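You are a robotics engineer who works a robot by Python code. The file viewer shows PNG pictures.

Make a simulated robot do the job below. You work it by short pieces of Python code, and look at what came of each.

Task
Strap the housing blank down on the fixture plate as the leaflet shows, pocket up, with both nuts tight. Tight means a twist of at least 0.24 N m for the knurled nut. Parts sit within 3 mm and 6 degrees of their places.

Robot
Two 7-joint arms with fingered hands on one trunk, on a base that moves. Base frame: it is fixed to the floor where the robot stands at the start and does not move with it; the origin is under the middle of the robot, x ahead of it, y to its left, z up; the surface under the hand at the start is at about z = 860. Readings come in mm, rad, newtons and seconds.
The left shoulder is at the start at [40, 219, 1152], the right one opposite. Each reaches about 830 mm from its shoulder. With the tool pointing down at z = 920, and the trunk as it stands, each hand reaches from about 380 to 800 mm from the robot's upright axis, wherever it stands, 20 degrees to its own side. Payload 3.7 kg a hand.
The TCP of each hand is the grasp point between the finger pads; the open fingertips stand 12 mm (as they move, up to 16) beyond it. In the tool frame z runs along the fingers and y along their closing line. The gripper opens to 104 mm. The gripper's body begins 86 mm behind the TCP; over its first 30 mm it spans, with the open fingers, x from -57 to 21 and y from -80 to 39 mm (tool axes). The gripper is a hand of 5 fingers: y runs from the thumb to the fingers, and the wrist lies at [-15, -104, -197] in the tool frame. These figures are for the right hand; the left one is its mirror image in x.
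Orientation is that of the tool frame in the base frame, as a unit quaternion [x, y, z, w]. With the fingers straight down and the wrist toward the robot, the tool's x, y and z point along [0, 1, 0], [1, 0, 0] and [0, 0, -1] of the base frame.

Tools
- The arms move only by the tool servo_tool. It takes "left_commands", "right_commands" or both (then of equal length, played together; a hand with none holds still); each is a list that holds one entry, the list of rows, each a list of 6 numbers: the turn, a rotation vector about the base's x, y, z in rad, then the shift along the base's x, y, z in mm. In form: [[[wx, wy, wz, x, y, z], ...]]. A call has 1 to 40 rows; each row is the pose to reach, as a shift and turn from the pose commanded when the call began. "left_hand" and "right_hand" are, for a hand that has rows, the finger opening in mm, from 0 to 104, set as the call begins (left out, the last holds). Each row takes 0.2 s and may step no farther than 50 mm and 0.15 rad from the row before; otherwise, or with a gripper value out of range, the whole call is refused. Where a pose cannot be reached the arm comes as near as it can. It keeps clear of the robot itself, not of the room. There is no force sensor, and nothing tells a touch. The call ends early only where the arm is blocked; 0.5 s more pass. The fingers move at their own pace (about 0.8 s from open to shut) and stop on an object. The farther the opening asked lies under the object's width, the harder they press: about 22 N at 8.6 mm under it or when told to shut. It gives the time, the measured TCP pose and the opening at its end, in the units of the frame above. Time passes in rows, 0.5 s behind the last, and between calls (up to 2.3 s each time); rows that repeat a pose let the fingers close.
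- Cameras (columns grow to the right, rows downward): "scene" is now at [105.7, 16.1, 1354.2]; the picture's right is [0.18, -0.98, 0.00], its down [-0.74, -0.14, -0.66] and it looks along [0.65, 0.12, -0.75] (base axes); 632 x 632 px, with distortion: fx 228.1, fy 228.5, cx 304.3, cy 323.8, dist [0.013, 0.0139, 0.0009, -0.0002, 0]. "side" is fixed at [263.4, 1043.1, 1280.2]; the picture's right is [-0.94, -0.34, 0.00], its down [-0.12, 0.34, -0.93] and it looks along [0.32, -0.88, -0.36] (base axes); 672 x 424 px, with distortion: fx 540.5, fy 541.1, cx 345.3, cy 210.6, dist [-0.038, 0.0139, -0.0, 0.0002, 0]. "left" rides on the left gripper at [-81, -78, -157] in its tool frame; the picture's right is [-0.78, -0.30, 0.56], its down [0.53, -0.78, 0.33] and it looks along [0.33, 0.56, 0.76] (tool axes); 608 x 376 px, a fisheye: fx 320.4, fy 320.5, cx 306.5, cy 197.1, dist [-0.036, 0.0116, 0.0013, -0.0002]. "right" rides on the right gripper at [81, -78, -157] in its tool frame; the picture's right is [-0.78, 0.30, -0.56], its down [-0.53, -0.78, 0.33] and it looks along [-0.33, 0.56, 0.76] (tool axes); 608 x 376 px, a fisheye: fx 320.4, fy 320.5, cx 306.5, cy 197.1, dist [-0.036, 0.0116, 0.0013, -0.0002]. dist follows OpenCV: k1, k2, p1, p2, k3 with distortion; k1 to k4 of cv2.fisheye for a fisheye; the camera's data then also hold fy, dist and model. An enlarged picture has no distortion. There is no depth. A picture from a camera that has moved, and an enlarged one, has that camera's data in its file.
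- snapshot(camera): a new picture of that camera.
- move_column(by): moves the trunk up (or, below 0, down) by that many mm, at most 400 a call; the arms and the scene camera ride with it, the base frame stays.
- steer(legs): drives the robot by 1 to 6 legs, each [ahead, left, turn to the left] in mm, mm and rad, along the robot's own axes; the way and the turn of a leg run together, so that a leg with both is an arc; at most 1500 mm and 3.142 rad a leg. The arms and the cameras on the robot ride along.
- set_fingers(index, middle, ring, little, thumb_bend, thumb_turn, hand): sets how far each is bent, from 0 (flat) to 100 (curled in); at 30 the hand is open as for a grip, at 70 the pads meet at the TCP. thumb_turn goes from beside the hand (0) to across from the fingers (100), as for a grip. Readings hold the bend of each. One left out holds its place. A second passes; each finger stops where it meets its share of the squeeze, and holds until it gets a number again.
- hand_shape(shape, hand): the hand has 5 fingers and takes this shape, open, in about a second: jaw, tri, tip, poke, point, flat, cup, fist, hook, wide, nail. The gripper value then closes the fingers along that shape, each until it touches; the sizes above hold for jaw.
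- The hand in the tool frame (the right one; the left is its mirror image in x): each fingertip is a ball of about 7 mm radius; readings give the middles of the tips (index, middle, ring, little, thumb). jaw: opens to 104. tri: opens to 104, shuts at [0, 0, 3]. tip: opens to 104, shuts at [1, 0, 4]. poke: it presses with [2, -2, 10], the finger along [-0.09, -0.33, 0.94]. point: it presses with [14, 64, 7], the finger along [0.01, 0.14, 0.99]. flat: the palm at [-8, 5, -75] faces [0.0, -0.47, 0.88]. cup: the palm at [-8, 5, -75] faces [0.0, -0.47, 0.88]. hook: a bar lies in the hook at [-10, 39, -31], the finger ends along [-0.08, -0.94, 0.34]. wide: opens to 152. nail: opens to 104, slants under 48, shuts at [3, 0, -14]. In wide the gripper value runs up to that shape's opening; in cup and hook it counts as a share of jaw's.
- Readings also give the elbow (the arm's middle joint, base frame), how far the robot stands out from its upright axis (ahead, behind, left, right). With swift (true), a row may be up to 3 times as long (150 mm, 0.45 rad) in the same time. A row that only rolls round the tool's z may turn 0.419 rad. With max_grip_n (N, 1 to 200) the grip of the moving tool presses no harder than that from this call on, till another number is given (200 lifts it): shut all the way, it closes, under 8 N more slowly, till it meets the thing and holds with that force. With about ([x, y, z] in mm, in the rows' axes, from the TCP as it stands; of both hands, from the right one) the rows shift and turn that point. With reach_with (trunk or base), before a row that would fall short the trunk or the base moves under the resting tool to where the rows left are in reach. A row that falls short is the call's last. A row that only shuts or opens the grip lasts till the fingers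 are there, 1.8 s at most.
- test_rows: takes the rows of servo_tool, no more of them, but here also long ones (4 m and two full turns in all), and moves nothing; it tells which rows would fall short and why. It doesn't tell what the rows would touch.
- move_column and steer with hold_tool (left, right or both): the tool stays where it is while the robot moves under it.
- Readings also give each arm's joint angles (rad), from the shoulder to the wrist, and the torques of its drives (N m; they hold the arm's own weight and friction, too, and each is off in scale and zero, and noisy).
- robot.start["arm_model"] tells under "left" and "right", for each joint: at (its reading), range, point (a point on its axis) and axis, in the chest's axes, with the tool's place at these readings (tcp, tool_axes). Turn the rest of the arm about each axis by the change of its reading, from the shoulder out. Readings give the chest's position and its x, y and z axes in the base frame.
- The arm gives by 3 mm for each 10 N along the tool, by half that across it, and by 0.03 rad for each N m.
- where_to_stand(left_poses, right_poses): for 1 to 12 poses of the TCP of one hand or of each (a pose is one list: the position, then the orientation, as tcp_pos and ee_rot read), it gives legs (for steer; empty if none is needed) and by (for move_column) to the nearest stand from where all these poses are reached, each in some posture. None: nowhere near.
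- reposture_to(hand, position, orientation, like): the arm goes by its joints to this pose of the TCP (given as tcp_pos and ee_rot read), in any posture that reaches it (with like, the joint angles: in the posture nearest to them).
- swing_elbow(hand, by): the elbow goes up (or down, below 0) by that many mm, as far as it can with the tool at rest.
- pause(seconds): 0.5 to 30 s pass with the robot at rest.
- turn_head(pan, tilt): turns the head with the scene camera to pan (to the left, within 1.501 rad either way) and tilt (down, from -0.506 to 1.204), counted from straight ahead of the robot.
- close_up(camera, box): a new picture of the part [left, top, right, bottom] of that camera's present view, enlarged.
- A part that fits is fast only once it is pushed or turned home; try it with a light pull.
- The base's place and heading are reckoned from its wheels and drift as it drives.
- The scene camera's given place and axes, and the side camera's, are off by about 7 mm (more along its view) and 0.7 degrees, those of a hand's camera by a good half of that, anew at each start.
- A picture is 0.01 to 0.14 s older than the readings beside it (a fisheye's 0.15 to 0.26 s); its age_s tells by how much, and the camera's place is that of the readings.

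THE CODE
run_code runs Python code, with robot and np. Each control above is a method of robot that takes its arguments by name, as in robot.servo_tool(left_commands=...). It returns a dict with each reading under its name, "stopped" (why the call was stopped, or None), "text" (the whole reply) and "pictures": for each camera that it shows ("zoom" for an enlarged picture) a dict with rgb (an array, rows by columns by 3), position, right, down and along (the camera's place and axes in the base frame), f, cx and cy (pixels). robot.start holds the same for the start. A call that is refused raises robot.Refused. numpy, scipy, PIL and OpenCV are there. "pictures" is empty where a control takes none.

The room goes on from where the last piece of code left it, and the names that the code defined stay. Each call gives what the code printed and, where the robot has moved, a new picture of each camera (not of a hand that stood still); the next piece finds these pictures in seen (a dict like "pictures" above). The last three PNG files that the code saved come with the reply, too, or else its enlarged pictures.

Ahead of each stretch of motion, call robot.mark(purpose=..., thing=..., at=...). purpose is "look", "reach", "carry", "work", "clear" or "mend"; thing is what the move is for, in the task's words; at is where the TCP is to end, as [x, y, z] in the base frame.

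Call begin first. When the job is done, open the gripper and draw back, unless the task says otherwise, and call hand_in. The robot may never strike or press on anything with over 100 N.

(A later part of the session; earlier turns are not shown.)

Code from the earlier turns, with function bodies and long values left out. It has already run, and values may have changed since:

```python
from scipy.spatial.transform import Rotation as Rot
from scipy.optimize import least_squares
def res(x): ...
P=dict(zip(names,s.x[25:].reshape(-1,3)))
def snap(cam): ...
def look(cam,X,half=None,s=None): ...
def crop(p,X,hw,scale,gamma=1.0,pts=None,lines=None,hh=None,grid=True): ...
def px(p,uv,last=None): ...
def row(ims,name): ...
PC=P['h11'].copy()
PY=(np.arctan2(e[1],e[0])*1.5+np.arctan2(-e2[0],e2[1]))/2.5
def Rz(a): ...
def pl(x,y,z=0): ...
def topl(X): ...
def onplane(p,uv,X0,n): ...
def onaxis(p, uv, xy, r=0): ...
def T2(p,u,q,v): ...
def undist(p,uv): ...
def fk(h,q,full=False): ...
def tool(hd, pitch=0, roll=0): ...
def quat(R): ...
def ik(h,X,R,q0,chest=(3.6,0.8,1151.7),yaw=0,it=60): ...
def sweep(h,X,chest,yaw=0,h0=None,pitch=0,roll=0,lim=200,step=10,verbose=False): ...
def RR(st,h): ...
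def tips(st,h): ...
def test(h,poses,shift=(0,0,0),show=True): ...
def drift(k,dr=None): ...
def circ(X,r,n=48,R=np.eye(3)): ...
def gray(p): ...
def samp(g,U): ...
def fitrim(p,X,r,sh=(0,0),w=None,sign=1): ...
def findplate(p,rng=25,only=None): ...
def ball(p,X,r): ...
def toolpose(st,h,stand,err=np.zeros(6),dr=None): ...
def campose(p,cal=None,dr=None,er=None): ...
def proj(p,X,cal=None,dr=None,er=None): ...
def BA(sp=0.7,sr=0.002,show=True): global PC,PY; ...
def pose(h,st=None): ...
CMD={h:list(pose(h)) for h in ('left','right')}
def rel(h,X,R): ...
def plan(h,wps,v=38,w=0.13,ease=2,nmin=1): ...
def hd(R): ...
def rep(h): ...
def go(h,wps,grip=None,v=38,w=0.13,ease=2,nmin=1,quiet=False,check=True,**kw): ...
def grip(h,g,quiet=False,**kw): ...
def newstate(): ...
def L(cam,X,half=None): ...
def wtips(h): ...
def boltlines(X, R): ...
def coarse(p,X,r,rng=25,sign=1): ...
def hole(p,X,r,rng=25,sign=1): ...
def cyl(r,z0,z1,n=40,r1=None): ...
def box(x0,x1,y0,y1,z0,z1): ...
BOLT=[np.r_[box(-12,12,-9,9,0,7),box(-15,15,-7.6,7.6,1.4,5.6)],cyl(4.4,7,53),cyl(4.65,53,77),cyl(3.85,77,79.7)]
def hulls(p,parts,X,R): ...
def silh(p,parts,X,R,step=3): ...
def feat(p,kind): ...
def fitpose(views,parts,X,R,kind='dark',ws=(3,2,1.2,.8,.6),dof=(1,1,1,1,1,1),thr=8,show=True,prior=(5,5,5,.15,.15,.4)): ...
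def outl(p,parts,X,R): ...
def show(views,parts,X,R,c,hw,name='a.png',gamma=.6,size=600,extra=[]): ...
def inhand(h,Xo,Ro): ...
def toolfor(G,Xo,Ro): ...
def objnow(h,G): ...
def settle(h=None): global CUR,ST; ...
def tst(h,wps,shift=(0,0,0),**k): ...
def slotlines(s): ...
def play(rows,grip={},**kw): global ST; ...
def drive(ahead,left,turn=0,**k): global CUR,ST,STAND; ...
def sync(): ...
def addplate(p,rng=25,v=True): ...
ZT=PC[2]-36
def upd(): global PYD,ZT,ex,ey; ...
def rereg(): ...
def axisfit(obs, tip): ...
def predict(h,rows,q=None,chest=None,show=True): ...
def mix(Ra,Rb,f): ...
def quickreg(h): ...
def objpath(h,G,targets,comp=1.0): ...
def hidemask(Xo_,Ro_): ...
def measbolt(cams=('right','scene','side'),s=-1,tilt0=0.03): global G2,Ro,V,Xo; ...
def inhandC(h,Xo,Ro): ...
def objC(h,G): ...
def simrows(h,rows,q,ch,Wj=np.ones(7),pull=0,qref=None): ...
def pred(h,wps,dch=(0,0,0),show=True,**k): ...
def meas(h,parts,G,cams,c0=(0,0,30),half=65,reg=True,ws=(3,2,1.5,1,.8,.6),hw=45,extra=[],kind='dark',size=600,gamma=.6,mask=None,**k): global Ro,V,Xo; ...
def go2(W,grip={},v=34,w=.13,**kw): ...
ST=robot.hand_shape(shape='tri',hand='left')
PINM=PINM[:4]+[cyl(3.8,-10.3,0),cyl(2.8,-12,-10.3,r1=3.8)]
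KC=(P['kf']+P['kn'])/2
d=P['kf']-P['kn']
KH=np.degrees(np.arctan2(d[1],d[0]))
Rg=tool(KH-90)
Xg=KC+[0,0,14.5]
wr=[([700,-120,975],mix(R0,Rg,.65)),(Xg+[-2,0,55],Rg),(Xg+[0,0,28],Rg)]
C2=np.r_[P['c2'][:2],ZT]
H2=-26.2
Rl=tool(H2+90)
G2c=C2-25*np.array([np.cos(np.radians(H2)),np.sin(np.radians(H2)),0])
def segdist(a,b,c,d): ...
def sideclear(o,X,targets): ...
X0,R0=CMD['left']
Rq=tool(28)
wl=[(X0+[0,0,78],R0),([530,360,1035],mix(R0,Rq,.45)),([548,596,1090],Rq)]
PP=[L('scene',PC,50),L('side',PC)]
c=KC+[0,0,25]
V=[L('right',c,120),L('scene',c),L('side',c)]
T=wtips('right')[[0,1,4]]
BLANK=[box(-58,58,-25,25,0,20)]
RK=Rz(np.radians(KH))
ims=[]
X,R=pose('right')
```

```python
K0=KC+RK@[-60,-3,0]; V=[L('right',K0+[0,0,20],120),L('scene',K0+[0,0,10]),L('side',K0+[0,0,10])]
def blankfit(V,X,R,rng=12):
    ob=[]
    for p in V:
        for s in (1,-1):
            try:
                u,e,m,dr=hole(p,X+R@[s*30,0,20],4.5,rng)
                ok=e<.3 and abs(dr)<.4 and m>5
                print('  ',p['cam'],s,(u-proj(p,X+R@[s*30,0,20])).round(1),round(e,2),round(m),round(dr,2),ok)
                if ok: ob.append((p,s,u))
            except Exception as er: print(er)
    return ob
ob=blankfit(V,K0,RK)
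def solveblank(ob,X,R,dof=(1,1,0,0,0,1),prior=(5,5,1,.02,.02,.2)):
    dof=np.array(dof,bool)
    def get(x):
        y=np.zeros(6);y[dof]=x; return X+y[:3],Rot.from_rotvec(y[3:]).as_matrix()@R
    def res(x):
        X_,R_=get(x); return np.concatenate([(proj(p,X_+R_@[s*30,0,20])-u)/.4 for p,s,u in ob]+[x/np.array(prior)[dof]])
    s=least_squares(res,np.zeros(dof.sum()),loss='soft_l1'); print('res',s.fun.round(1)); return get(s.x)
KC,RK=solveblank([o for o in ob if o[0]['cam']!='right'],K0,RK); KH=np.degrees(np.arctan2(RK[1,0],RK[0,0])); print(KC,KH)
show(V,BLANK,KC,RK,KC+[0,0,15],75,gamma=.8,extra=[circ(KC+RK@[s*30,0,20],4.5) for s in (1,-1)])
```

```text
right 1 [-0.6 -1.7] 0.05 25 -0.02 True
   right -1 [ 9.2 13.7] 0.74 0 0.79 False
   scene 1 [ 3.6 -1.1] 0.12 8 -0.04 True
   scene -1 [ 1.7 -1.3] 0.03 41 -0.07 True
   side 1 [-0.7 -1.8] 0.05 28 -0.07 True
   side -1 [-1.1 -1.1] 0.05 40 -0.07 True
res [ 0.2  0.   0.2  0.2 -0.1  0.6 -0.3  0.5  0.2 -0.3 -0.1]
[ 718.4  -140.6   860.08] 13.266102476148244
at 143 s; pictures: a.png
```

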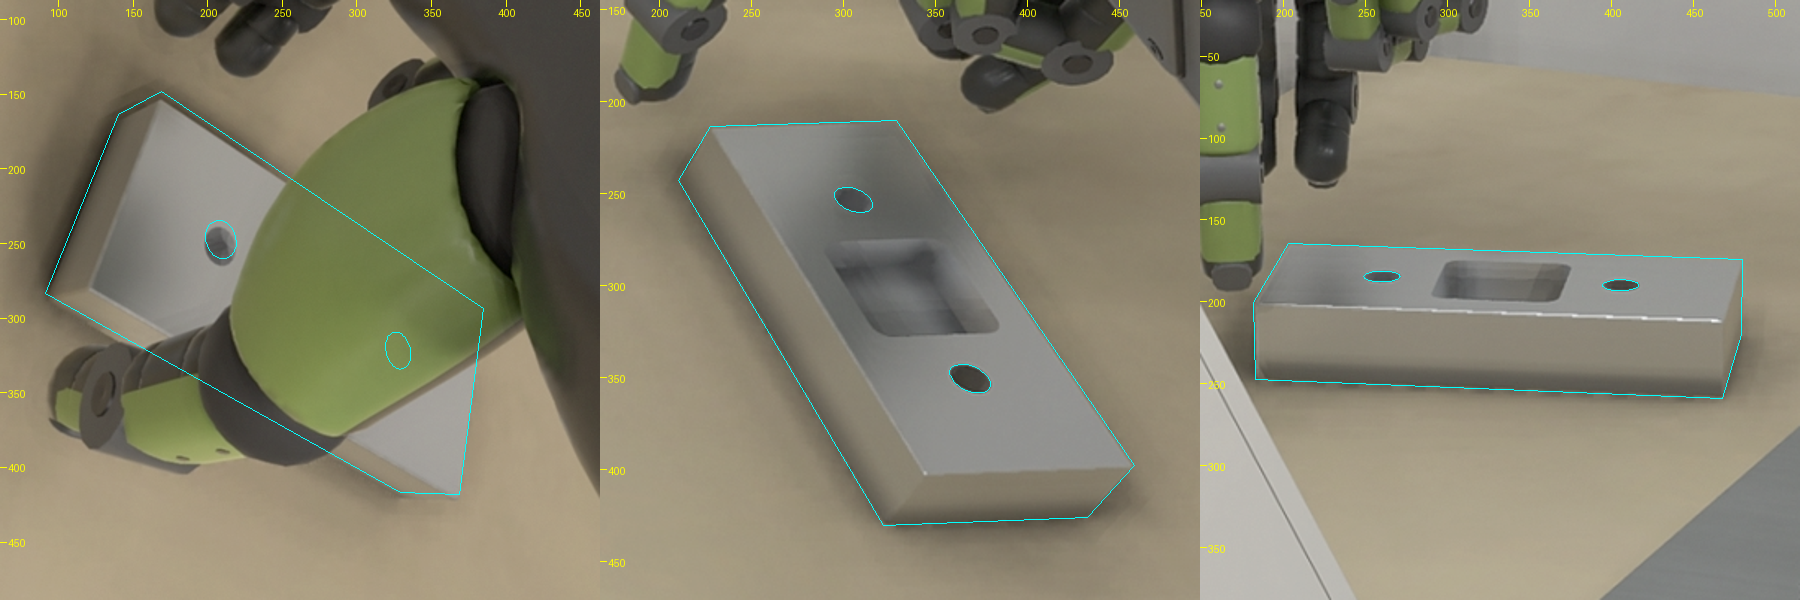

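```python
Rg=tool(KH-90); Xg=KC+[0,0,14.3]-Rg@[0.3,0,0]
robot.mark(purpose="reach",thing="housing blank",at=Xg.tolist())
go('right',[(Xg+[3,1,24],Rg),(Xg,Rg)],v=18,quiet=True); settle(); rep('right')
V=[L('right',KC+[0,0,20],120),L('scene',KC+[0,0,10]),L('side',KC+[0,0,10])]; ob=blankfit(V,KC,RK)
K1,R1=solveblank([o for o in ob if o[0]['cam']!='right'],KC,RK); print(K1-KC)
if np.linalg.norm(K1-KC)<2:
    grip('right',0,max_grip_n=16)
    Gk=inhandC('right',KC,RK)
    go('right',[(CMD['right'][0]+[0,0,20],None)],v=8,ease=1,quiet=True); settle(); rep('right')
    Xo,Ro=objC('right',Gk); V=[L('right',Xo+[0,0,20],120),L('scene',Xo+[0,0,10]),L('side',Xo+[0,0,10])]
    ob=blankfit(V,Xo,Ro); Xo,Ro=solveblank([o for o in ob if o[0]['cam']!='right'],Xo,Ro,dof=(1,1,1,1,1,1),prior=(3,3,3,.01,.03,.1)); print(Xo,np.degrees(Ro[:2,2]))
show(V,BLANK,Xo,Ro,Xo+[0,0,15],75,gamma=.8,extra=[circ(Xo+Ro@[s*30,0,20],4.5) for s in (1,-1)])
```

```text
right t 145.6 tcp [ 718.3  -140.62  875.4 ] err [0.2  0.05 1.02] rot err deg [-0.01  0.11  0.01] hd -76.7 gap 68.2 
   q [1.164, 0.513, -1.068, 1.185, 0.496, -1.864, 1.761] elbow [418.7, -179.7, 1048.2] chestz 1150.6 
   tips [[9.5, 41.6, 3.6], [-8.4, 41.6, 4.1], [-25.5, -7.3, -54.7], [-36.7, -7.8, -61.4], [0.2, -43.5, 3.0]] tau [15.6, 0.81, 2.75, 3.65, -1.11, -0.52, 0.18]
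   right 1 [-11.7   4.2] 1.0 1 0.03 False
   right -1 [-1.6 -6.5] 1.49 1 0.86 False
   scene 1 [-0.4 -0.3] 0.08 0 -0.06 False
   scene -1 [-0.6 -0.3] 0.14 12 -0.07 True
   side 1 [ 0.1 -0.3] 0.05 31 -0.06 True
   side -1 [ 0.1 -0.2] 0.04 31 -0.06 True
res [ 0.3  0.7 -0.1 -0.1 -0.5  0.9  0.  -0.  -0. ]
[ 0.05 -0.08  0.  ]
right t 147.3 tcp [ 718.3  -140.62  875.2 ] err [0.2  0.05 0.82] rot err deg [-0.13  0.1   0.01] hd -76.7 gap 44.4 
   q [1.164, 0.513, -1.068, 1.185, 0.494, -1.864, 1.763] elbow [418.7, -179.7, 1048.2] chestz 1150.6 
   tips [[9.0, 29.4, 4.2], [-7.7, 28.9, 3.2], [-25.1, -7.4, -59.6], [-36.0, -7.5, -66.3], [0.0, -31.6, 2.7]] tau [15.99, 0.89, 3.06, 3.31, -1.14, -0.39, 0.18]
right t 149.0 tcp [ 716.2  -141.42  894.8 ] err [-1.9  -0.75  0.42] rot err deg [-0.01  0.11  0.01] hd -76.7 gap 44.5 
   q [1.192, 0.518, -1.054, 1.204, 0.501, -1.904, 1.744] elbow [425.4, -182.7, 1054.9] chestz 1150.6 
   tips [[9.0, 29.4, 4.2], [-9.4, 28.8, 3.7], [-25.0, -5.3, -65.7], [-37.4, -4.8, -70.2], [0.0, -31.6, 2.7]] tau [16.82, 1.53, 3.3, 3.88, -1.46, -0.41, 0.25]
   right 1 [-14.8   4.3] 0.98 1 0.18 False
   right -1 [ -1.2 -13.3] 1.45 1 0.41 False
   scene 1 [-12.3   7.2] 0.67 1 0.13 False
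   scene -1 [-2.9 -0.2] 0.16 11 -0.18 True
   side 1 [-0.5  1.5] 0.07 29 -0.07 True
   side -1 [-0.6  0.4] 0.08 34 -0.06 True
res [ 0.  -0.2 -0.  -0.   0.1  0.2 -0.1  0.4 -0.  -0.   0.3 -0.1]
[ 717.99 -139.48  880.  ] [0.56 0.03]
at 149 s; pictures: scene, right, side, a.png
```

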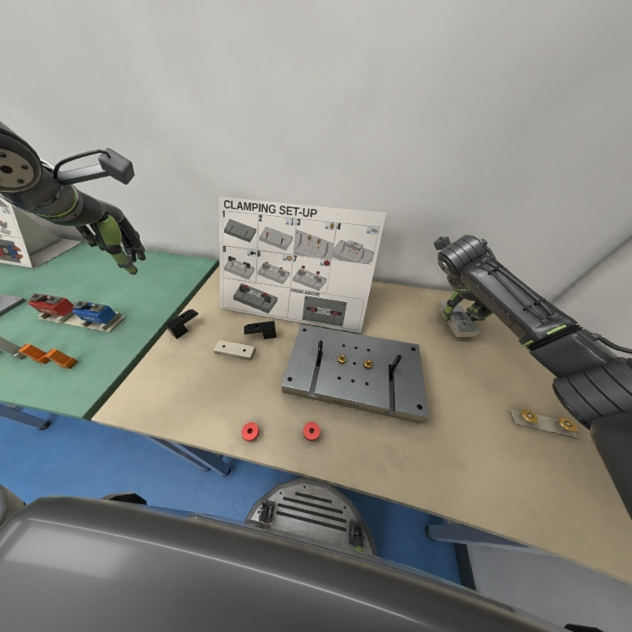

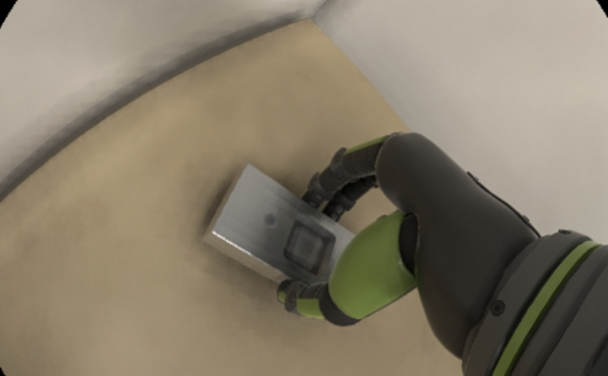

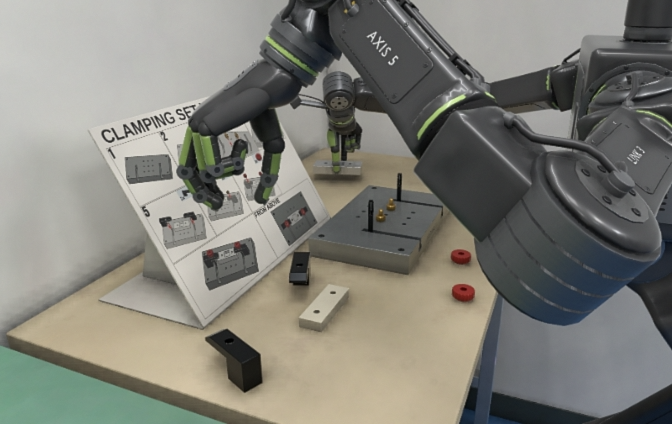

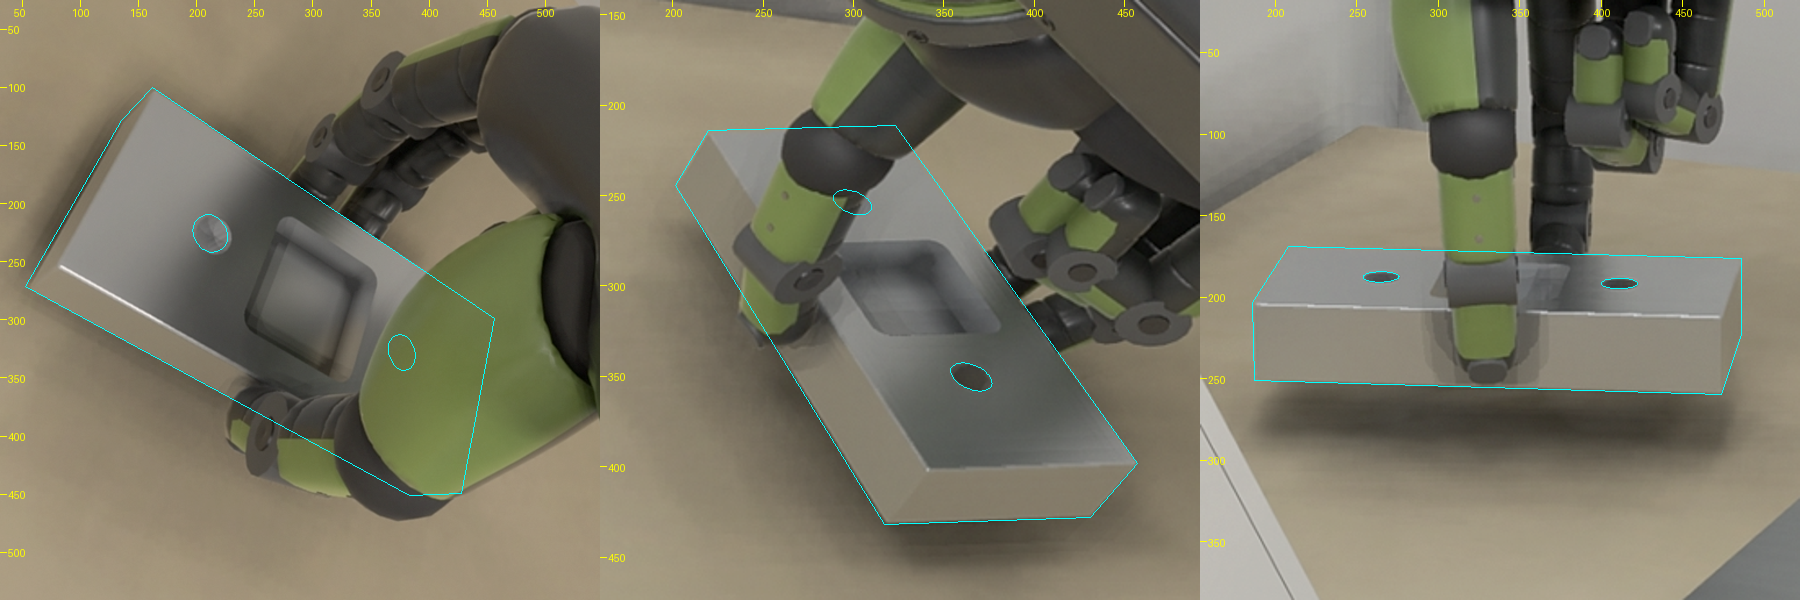

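```python
Gk=inhandC('right',Xo,Ro); RKt=Rz(PY+np.pi/2)
Xt,Rt=toolfor(Gk,pl(0,0,27),RKt); X0,R0=CMD['right']; print(Xt,hd(Rt))
wps=[([700,-125,950],mix(R0,Rt,.12)),([615,-10,995],mix(R0,Rt,.65)),(Xt+[10,-12,58],Rt),(Xt+[0,0,30],Rt),(Xt,Rt)]
o=pred('right',wps+[(Xt-[0,0,17],Rt)]); tst('right',wps+[(Xt-[0,0,17],Rt)])
for X,R in plan('right',wps,v=28): print(topl(X+R@Gk[0]).round(),end=' ')
```

```text
[518.6  130.31 937.46] -1.9528278714435334
 elbow min y -223, max y -157, min z 1032 at [ 423. -164. 1032.] end q [ 1.13  0.45 -1.27  2.22  0.63 -1.89  1.49] end elbow [ 423. -164. 1032.] max e 1.7
16 every row is in reach
[ 210. -261.   -7.] [ 205. -258.   10.] [ 196. -250.   35.] [ 183. -237.   49.] [ 168. -220.   61.] [ 152. -200.   71.] [ 136. -179.   78.] [ 119. -158.   83.] [ 103. -136.   85.] [  86. -114.   85.] [ 70. -92.  85.] [ 54. -70.  85.] [ 38. -48.  85.] [ 22. -26.  85.] [ 6. -6. 80.] [ 0.  0. 54.] [ 0.  0. 36.] [ 0.  0. 27.]
at 149 s; pictures: scene, side
```

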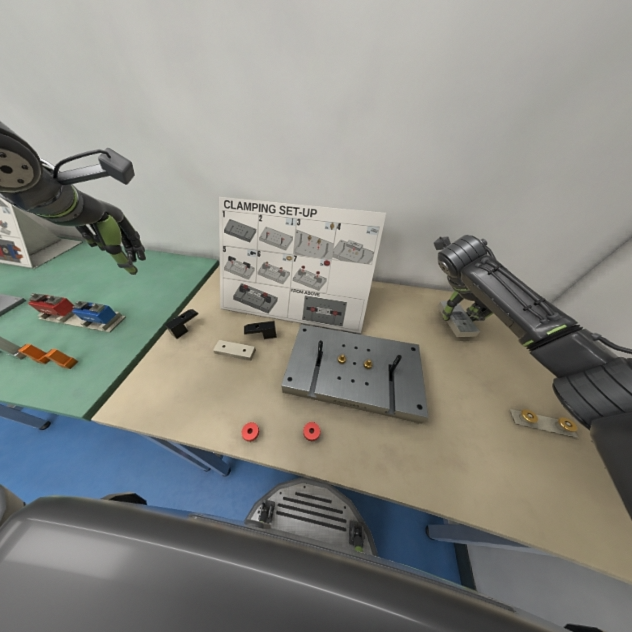

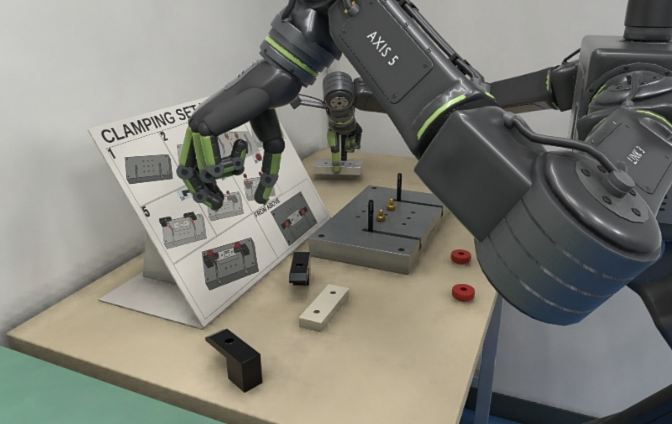

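```python
robot.mark(purpose="carry",thing="housing blank",at=(Xt-[0,0,17]).tolist())
go('right',wps,v=26,ease=4,quiet=True); settle(); rep('right'); quickreg('right')
Xo,Ro=objC('right',Gk); V=[L('right',Xo+[0,0,10],130),L('scene',Xo+[0,0,10]),L('side',Xo+[0,0,5])]
ob=blankfit(V,Xo,Ro)
pins=sum([[circ(pl(0,y,22),2.7),circ(pl(0,y,10),9)] for y in (29.8,-29.7)],[])
show(V,BLANK,Xo,Ro,Xo+[0,0,5],68,gamma=.8,extra=[circ(Xo+Ro@[s*30,0,20],4.5) for s in (1,-1)]+pins)
```

```text
right t 154.2 tcp [517.62 129.64 939.2 ] err [-0.98 -0.67  1.74] rot err deg [-0.06  0.11 -0.2 ] hd -2.2 gap 43.9 
   q [1.44, 0.499, -1.494, 2.241, 0.843, -1.749, 1.689] elbow [442.5, -174.2, 1114.9] chestz 1150.3 
   tips [[9.0, 29.4, 4.2], [-9.4, 28.8, 3.7], [-25.0, -5.3, -65.7], [-37.4, -4.8, -70.2], [0.0, -31.6, 2.7]] tau [13.16, -0.13, 4.13, 1.33, -1.49, -0.35, 0.21]
 reg right 5 [-0.7   0.65 -1.44] [-0.03  0.01 -0.02] rms 0.6
 reg scene 6 [ 0.01 -0.03  0.01] [-0. -0. -0.] rms 0.0
   right 1 [-0.1 -2. ] 0.04 15 -0.01 True
   right -1 [-13.5   9.8] 1.07 1 0.64 False
   scene 1 [-0.1 -1. ] 0.04 53 -0.01 True
   scene -1 [16.5  7.6] 0.74 4 1.08 False
   side 1 [-1.8  0.7] 0.06 30 -0.01 True
   side -1 [-2.1 -0.6] 0.05 45 -0.02 True
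at 154 s; pictures: scene, right, side, a.png
```

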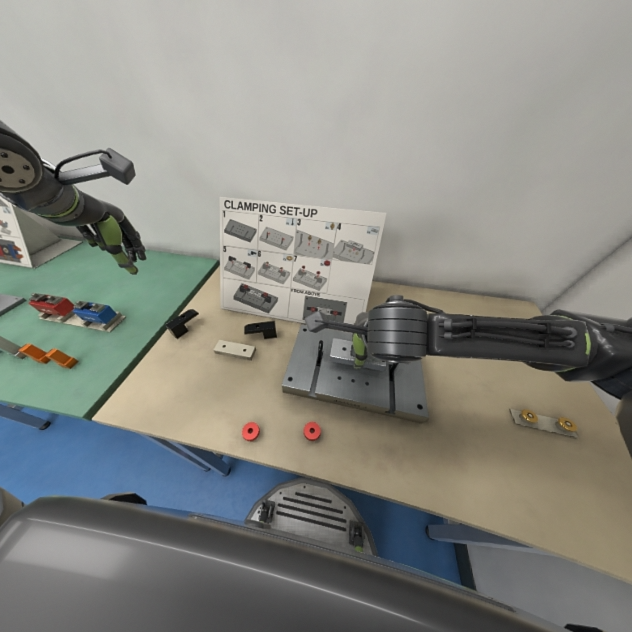

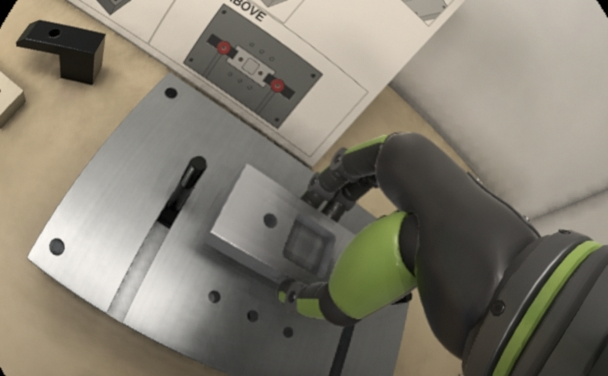

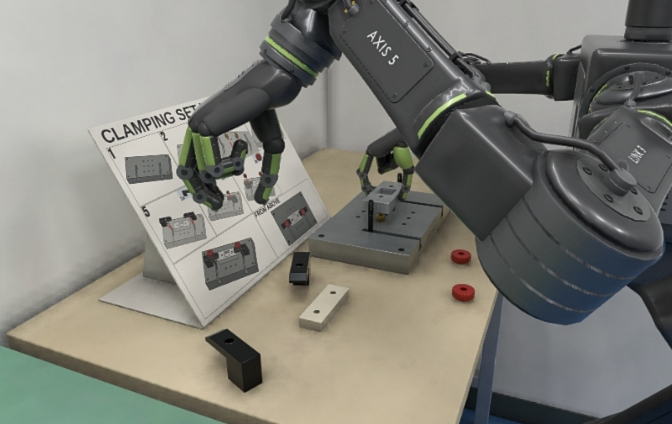

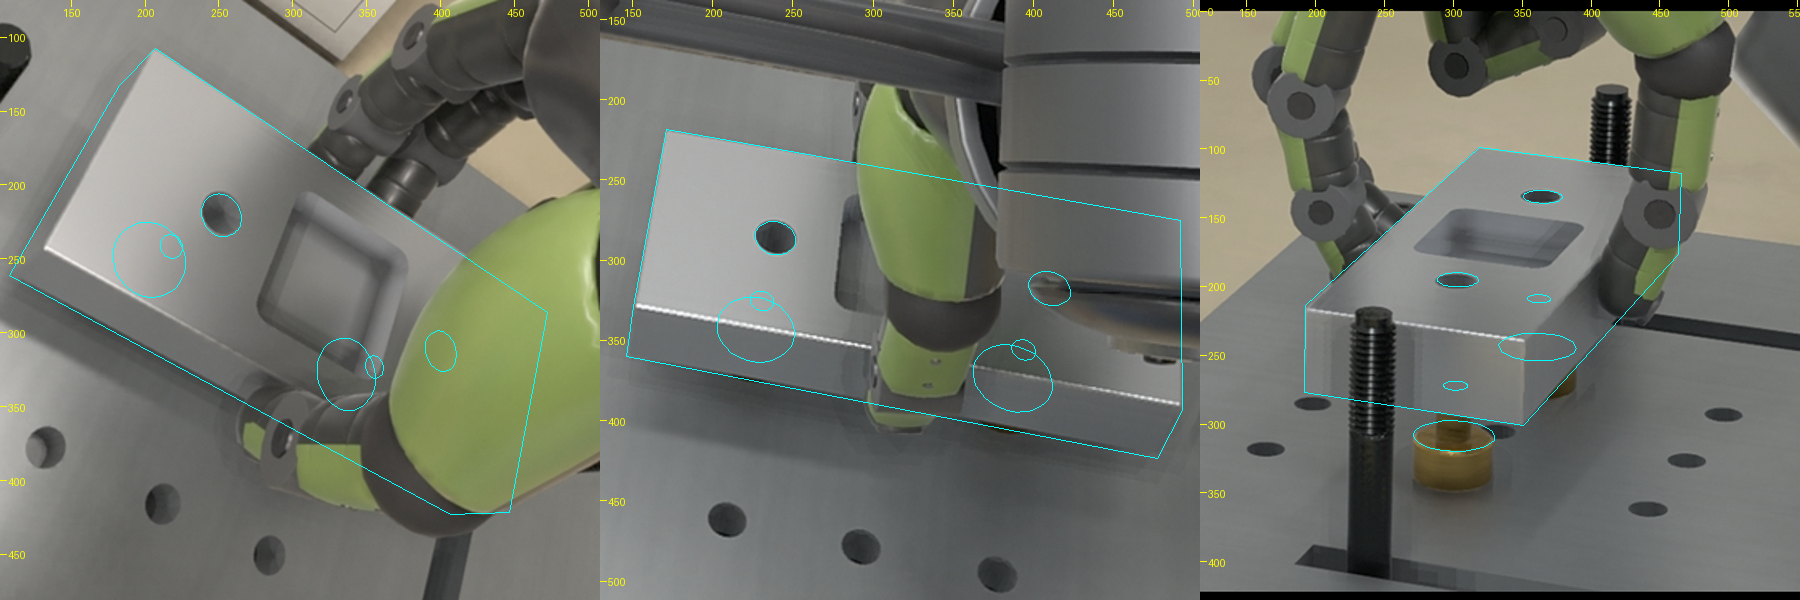

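```python
Xo,Ro=solveblank(ob,Xo,Ro,dof=(1,1,1,1,1,1),prior=(3,3,3,.02,.005,.05)); print(topl(Xo),[topl(Xo+Ro@[s*30,0,0]) for s in (1,-1)])
G2=inhandC('right',Xo,Ro); Gk=(Gk[0]*.3+G2[0]*.7,mix(Gk[1],G2[1],.6))
go('right',[toolfor(Gk,pl(0,0,z),RKt) for z in (24,9.6)],v=3.5,w=.02,ease=1,quiet=True); settle(); rep('right'); quickreg('right')
Xo,Ro=pl(0,0,10),RKt; V=[L('right',Xo+[0,0,10],130),L('scene',Xo+[0,0,10]),L('side',Xo+[0,0,5])]
ob=blankfit(V,Xo,Ro,20); X1,R1=solveblank(ob,Xo,Ro,dof=(1,1,1,1,1,1),prior=(3,3,5,.05,.005,.05)); print([topl(X1+R1@[s*30,0,0]) for s in (1,-1)])
show(V,BLANK,Xo,Ro,Xo+[0,0,5],68,gamma=.8,extra=[circ(Xo+Ro@[s*30,0,20],4.5) for s in (1,-1)])
```

```text
res [ 0.2  0.9 -0.5 -0.  -0.6 -0.2  0.   0.   0.2 -0.  -0.  -0.3  0.   0. ]
[ 0.64  0.01 26.94] [array([ 0.61, 30.01, 26.75]), array([  0.67, -29.99,  27.14])]
right t 156.4 tcp [517.92 129.24 921.3 ] err [-0.23 -1.02  1.2 ] rot err deg [-0.28  0.11  0.  ] hd -2.0 gap 43.9 
   q [1.405, 0.499, -1.525, 2.234, 0.791, -1.73, 1.695] elbow [441.8, -175.4, 1101.3] chestz 1150.3 
   tips [[9.0, 29.4, 4.2], [-9.4, 28.8, 3.7], [-25.0, -5.3, -65.7], [-37.4, -4.8, -70.2], [0.0, -31.6, 2.7]] tau [12.97, -0.01, 3.62, 1.54, -1.2, -0.45, 0.15]
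 reg right 5 [ 0.56  0.19 -0.49] [-0.   -0.01  0.08] rms 0.3
 reg scene 6 [ 0.02 -0.02  0.01] [-0. -0.  0.] rms 0.1
   right 1 [-2.2 -3.6] 0.04 18 -0.02 True
   right -1 [-19.1  20.2] 0.74 1 1.03 False
   scene 1 [-2.3 -1.7] 0.04 55 -0.04 True
   scene -1 [-7.7 22.7] 1.06 7 -0.78 False
   side 1 [-2.5  1.2] 0.05 30 -0.01 True
   side -1 [-3.1  1. ] 0.04 42 -0.05 True
res [ 0.2  1.  -0.6  0.1 -0.8 -0.2  0.  -0.   0.2  0.3 -0.   0.   0.   0. ]
[array([ 0.56, 31.  ,  9.93]), array([  0.7 , -29.  ,   9.91])]
at 156 s; pictures: scene, right, side, a.png
```

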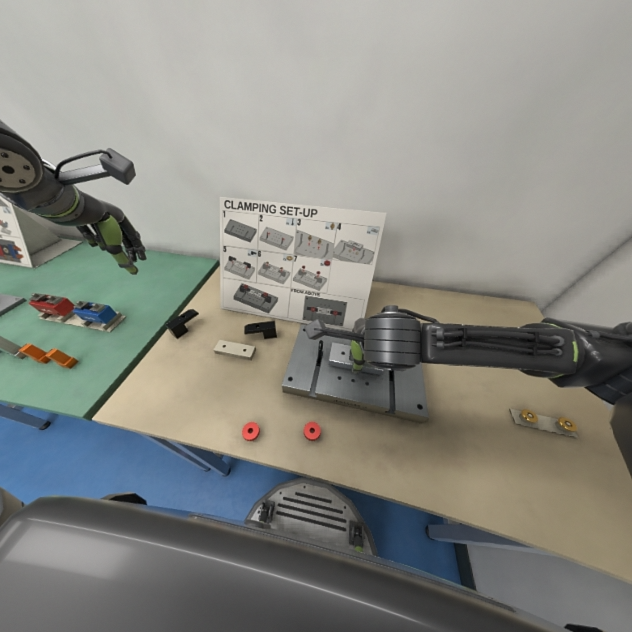

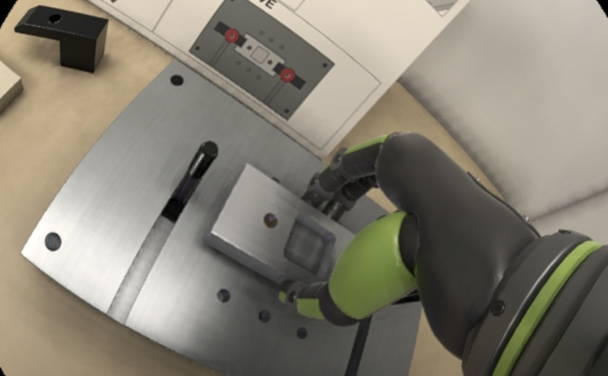

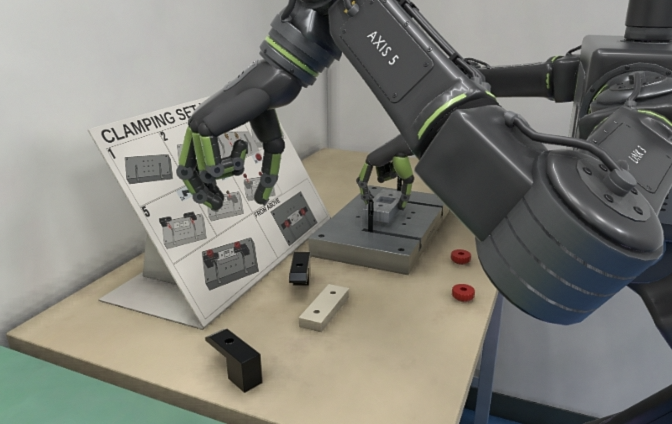

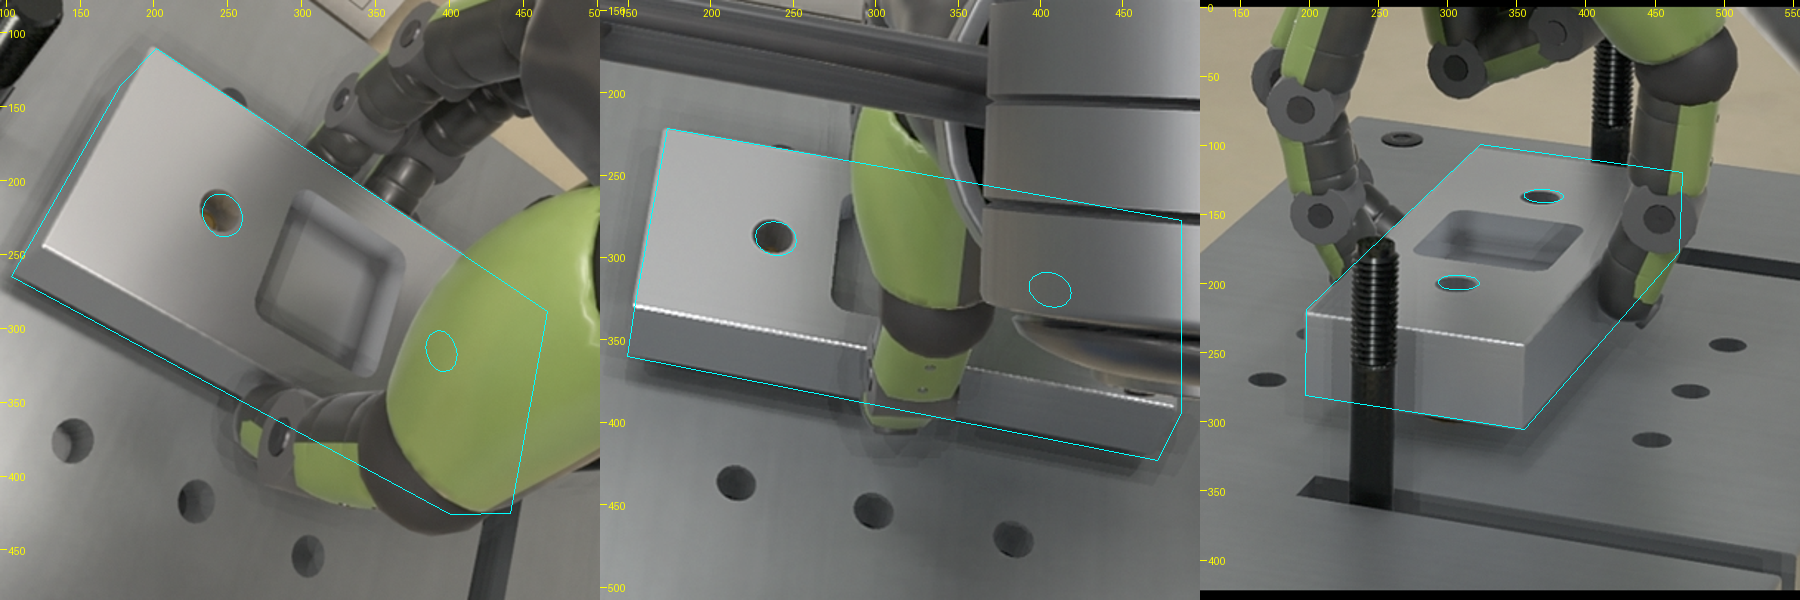

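```python
import inspect
from PIL import Image
a=robot.snapshot(camera='scene')['pictures']['scene']['rgb']
b=robot.snapshot(camera='side')['pictures']['side']['rgb']
Image.fromarray(a).resize((1264,1264),Image.LANCZOS).save('s1.png')
Image.fromarray(b).resize((1344,848),Image.LANCZOS).save('s2.png')
```

```text
at 156 s; pictures: s1.png, s2.png
```

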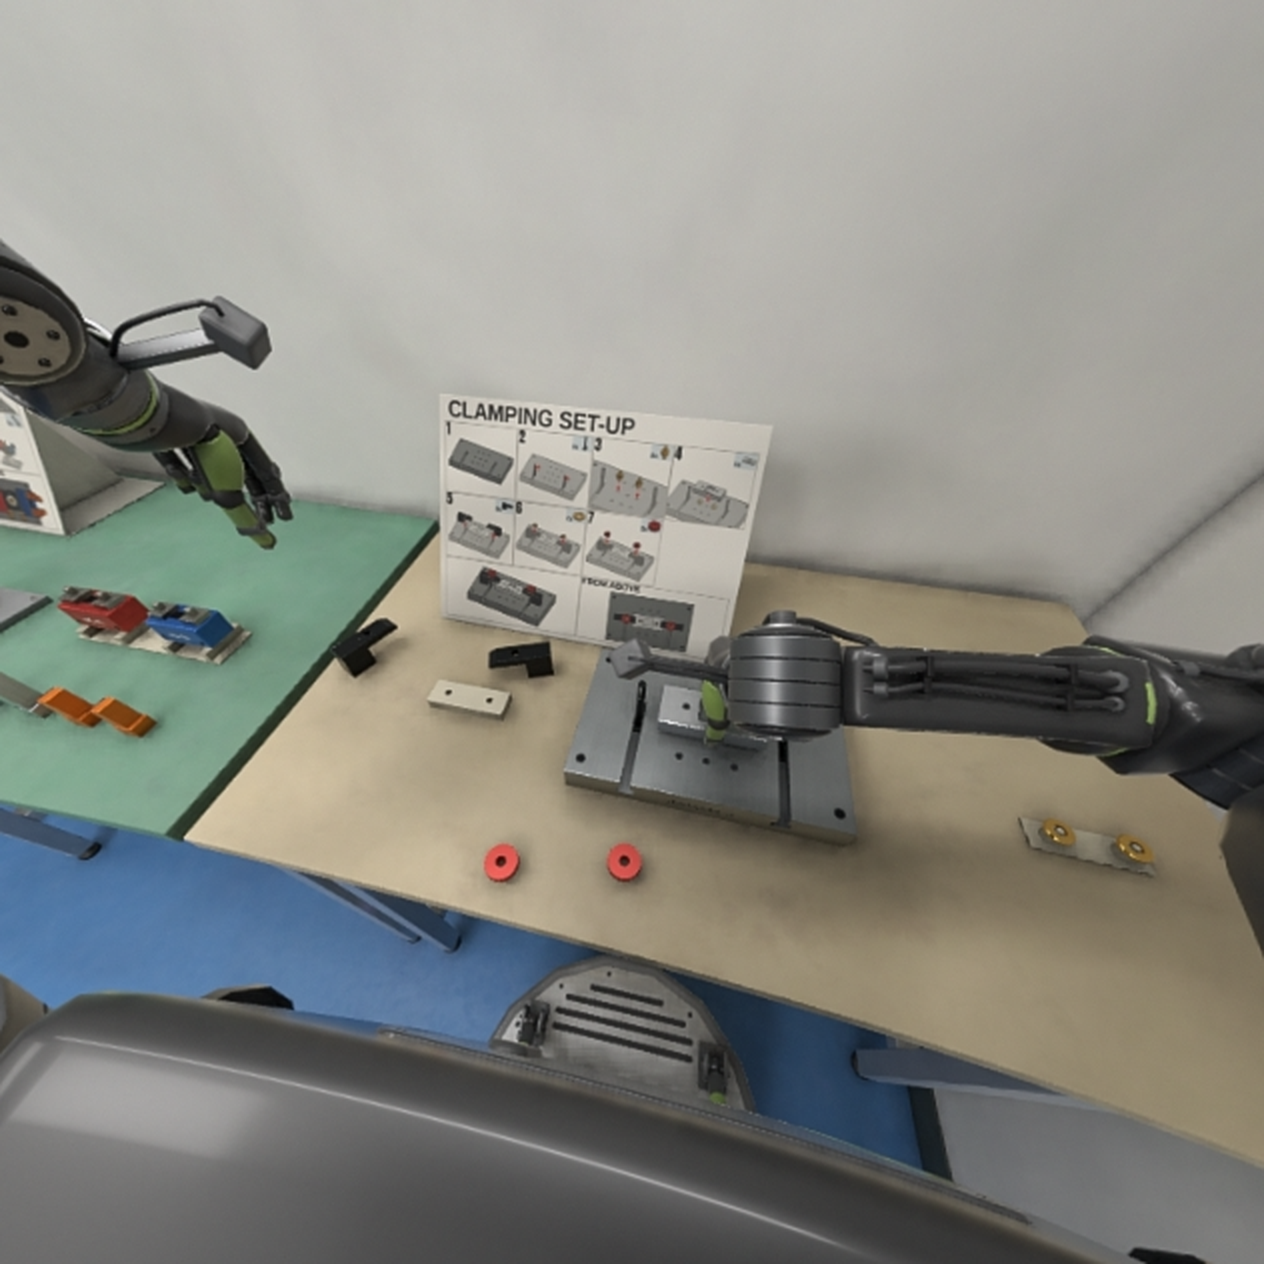

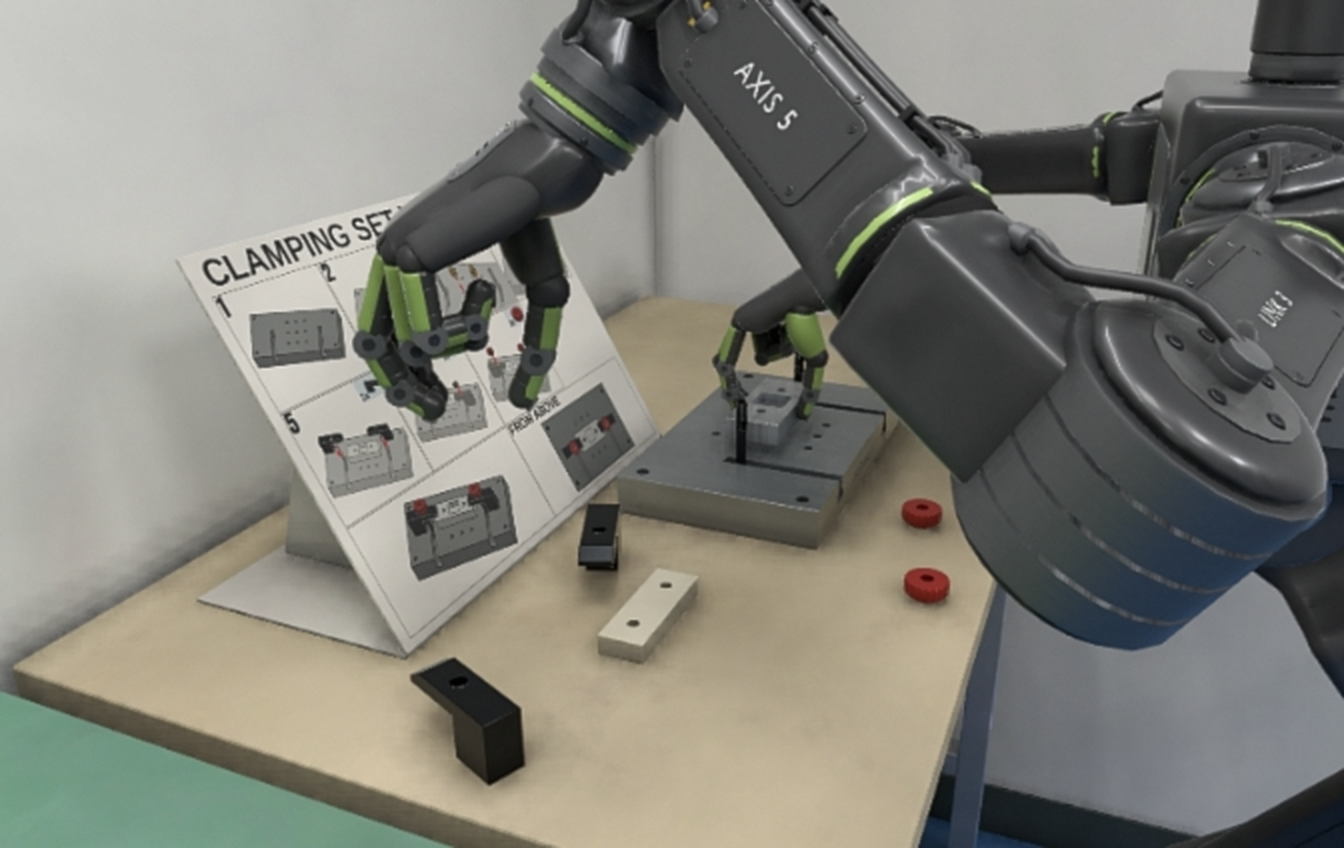

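```python
def CL():
    # clamp frame: origin at hole axis, table level; x toward nose
    bar=np.array([[x,y,z] for y in (-13,13) for x,z in ((-50,30),(-50,42),(18,42),(30,35),(30,30))],float)
    return [bar,box(-50,-15,-13,13,0,42)]
CLAMP=CL()
C1=np.array([580.5,384.6,ZT]); R1=Rz(np.radians(109.6)); R2=Rz(np.radians(H2))
V1=[L('scene',C1+[0,0,25],60),L('side',C1+[0,0,25],60)]
V2=[L('scene',C2+[0,0,25],60),L('side',C2+[0,0,25],60)]
X1,R1f=fitpose(V1,CLAMP,C1,R1,dof=(1,1,0,0,0,1)); show(V1,CLAMP,X1,R1f,C1+[0,0,25],60,name='a.png',size=800)
X2,R2f=fitpose(V2,CLAMP,C2,R2,dof=(1,1,0,0,0,1)); show(V2,CLAMP,X2,R2f,C2+[0,0,25],60,name='b.png',size=800)
G1=C1+R1@[-25,0,34.5]; print(G1)
w=[((518,130,985),None),((540,260,1000),tool(10)),(G1+[0,0,60],tool(19.6)),(G1,None)]
tst('right',w); o=pred('right',w)
print(robot.start['arm_model']['right'])
```

```text
fit [578.18 389.43 860.08] tilt [0. 0.] hd 109.2 [('scene', 268, 297, 0.41), ('side', 180, 244, 0.13)]
fit [580.85 590.76 860.08] tilt [0. 0.] hd -26.1 [('scene', 164, 307, 0.11), ('side', 227, 337, 0.07)]
[588.89 361.05 894.58]
13 every row is in reach
 elbow min y -176, max y 21, min z 1101 at [ 460.   21. 1101.] end q [ 1.41 -0.14 -1.58  1.38  0.8  -1.32  1.26] end elbow [ 460.   21. 1101.] max e 0.2
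{'at': [1.31545, 0.47002, -0.63774, 1.78495, 0.81036, -2.01394, 0.7491], 'range': [[-1.15192, 2.96706], [-0.40143, 2.56563], [-2.56563, 2.56563], [0.03491, 2.51327], [-2.86234, 2.86234], [-2.00713, 2.00713], [-3.00197, 3.00197]], 'point': [[37.2, -151.2, 0.6], [37.2, -219.7, 0.6], [119.4, -262.8, -20.7], [320.3, -352.7, -56.1], [364.3, -301.7, 12.1], [417.6, -179.4, 159.8], [450.9, -179.4, 116.0]], 'axis': [[0.0, -1.0, -0.0005], [-0.2503, 0.0005, -0.9682], [0.8632, -0.4527, -0.2234], [-0.2032, -0.7167, 0.6671], [0.2681, 0.6146, 0.7419], [0.5422, -0.7328, 0.4111], [0.6045, 0.0003, -0.7966]], 'slides': [False, False, False, False, False, False, False], 'tcp': [522.7, -164.3, -37.1], 'tool_axes': [[0.0004, 1.0, 0.0007], [1.0, -0.0004, 0.0033], [0.0033, 0.0007, -1.0]]}
at 156 s; pictures: scene, side, a.png, b.png
```

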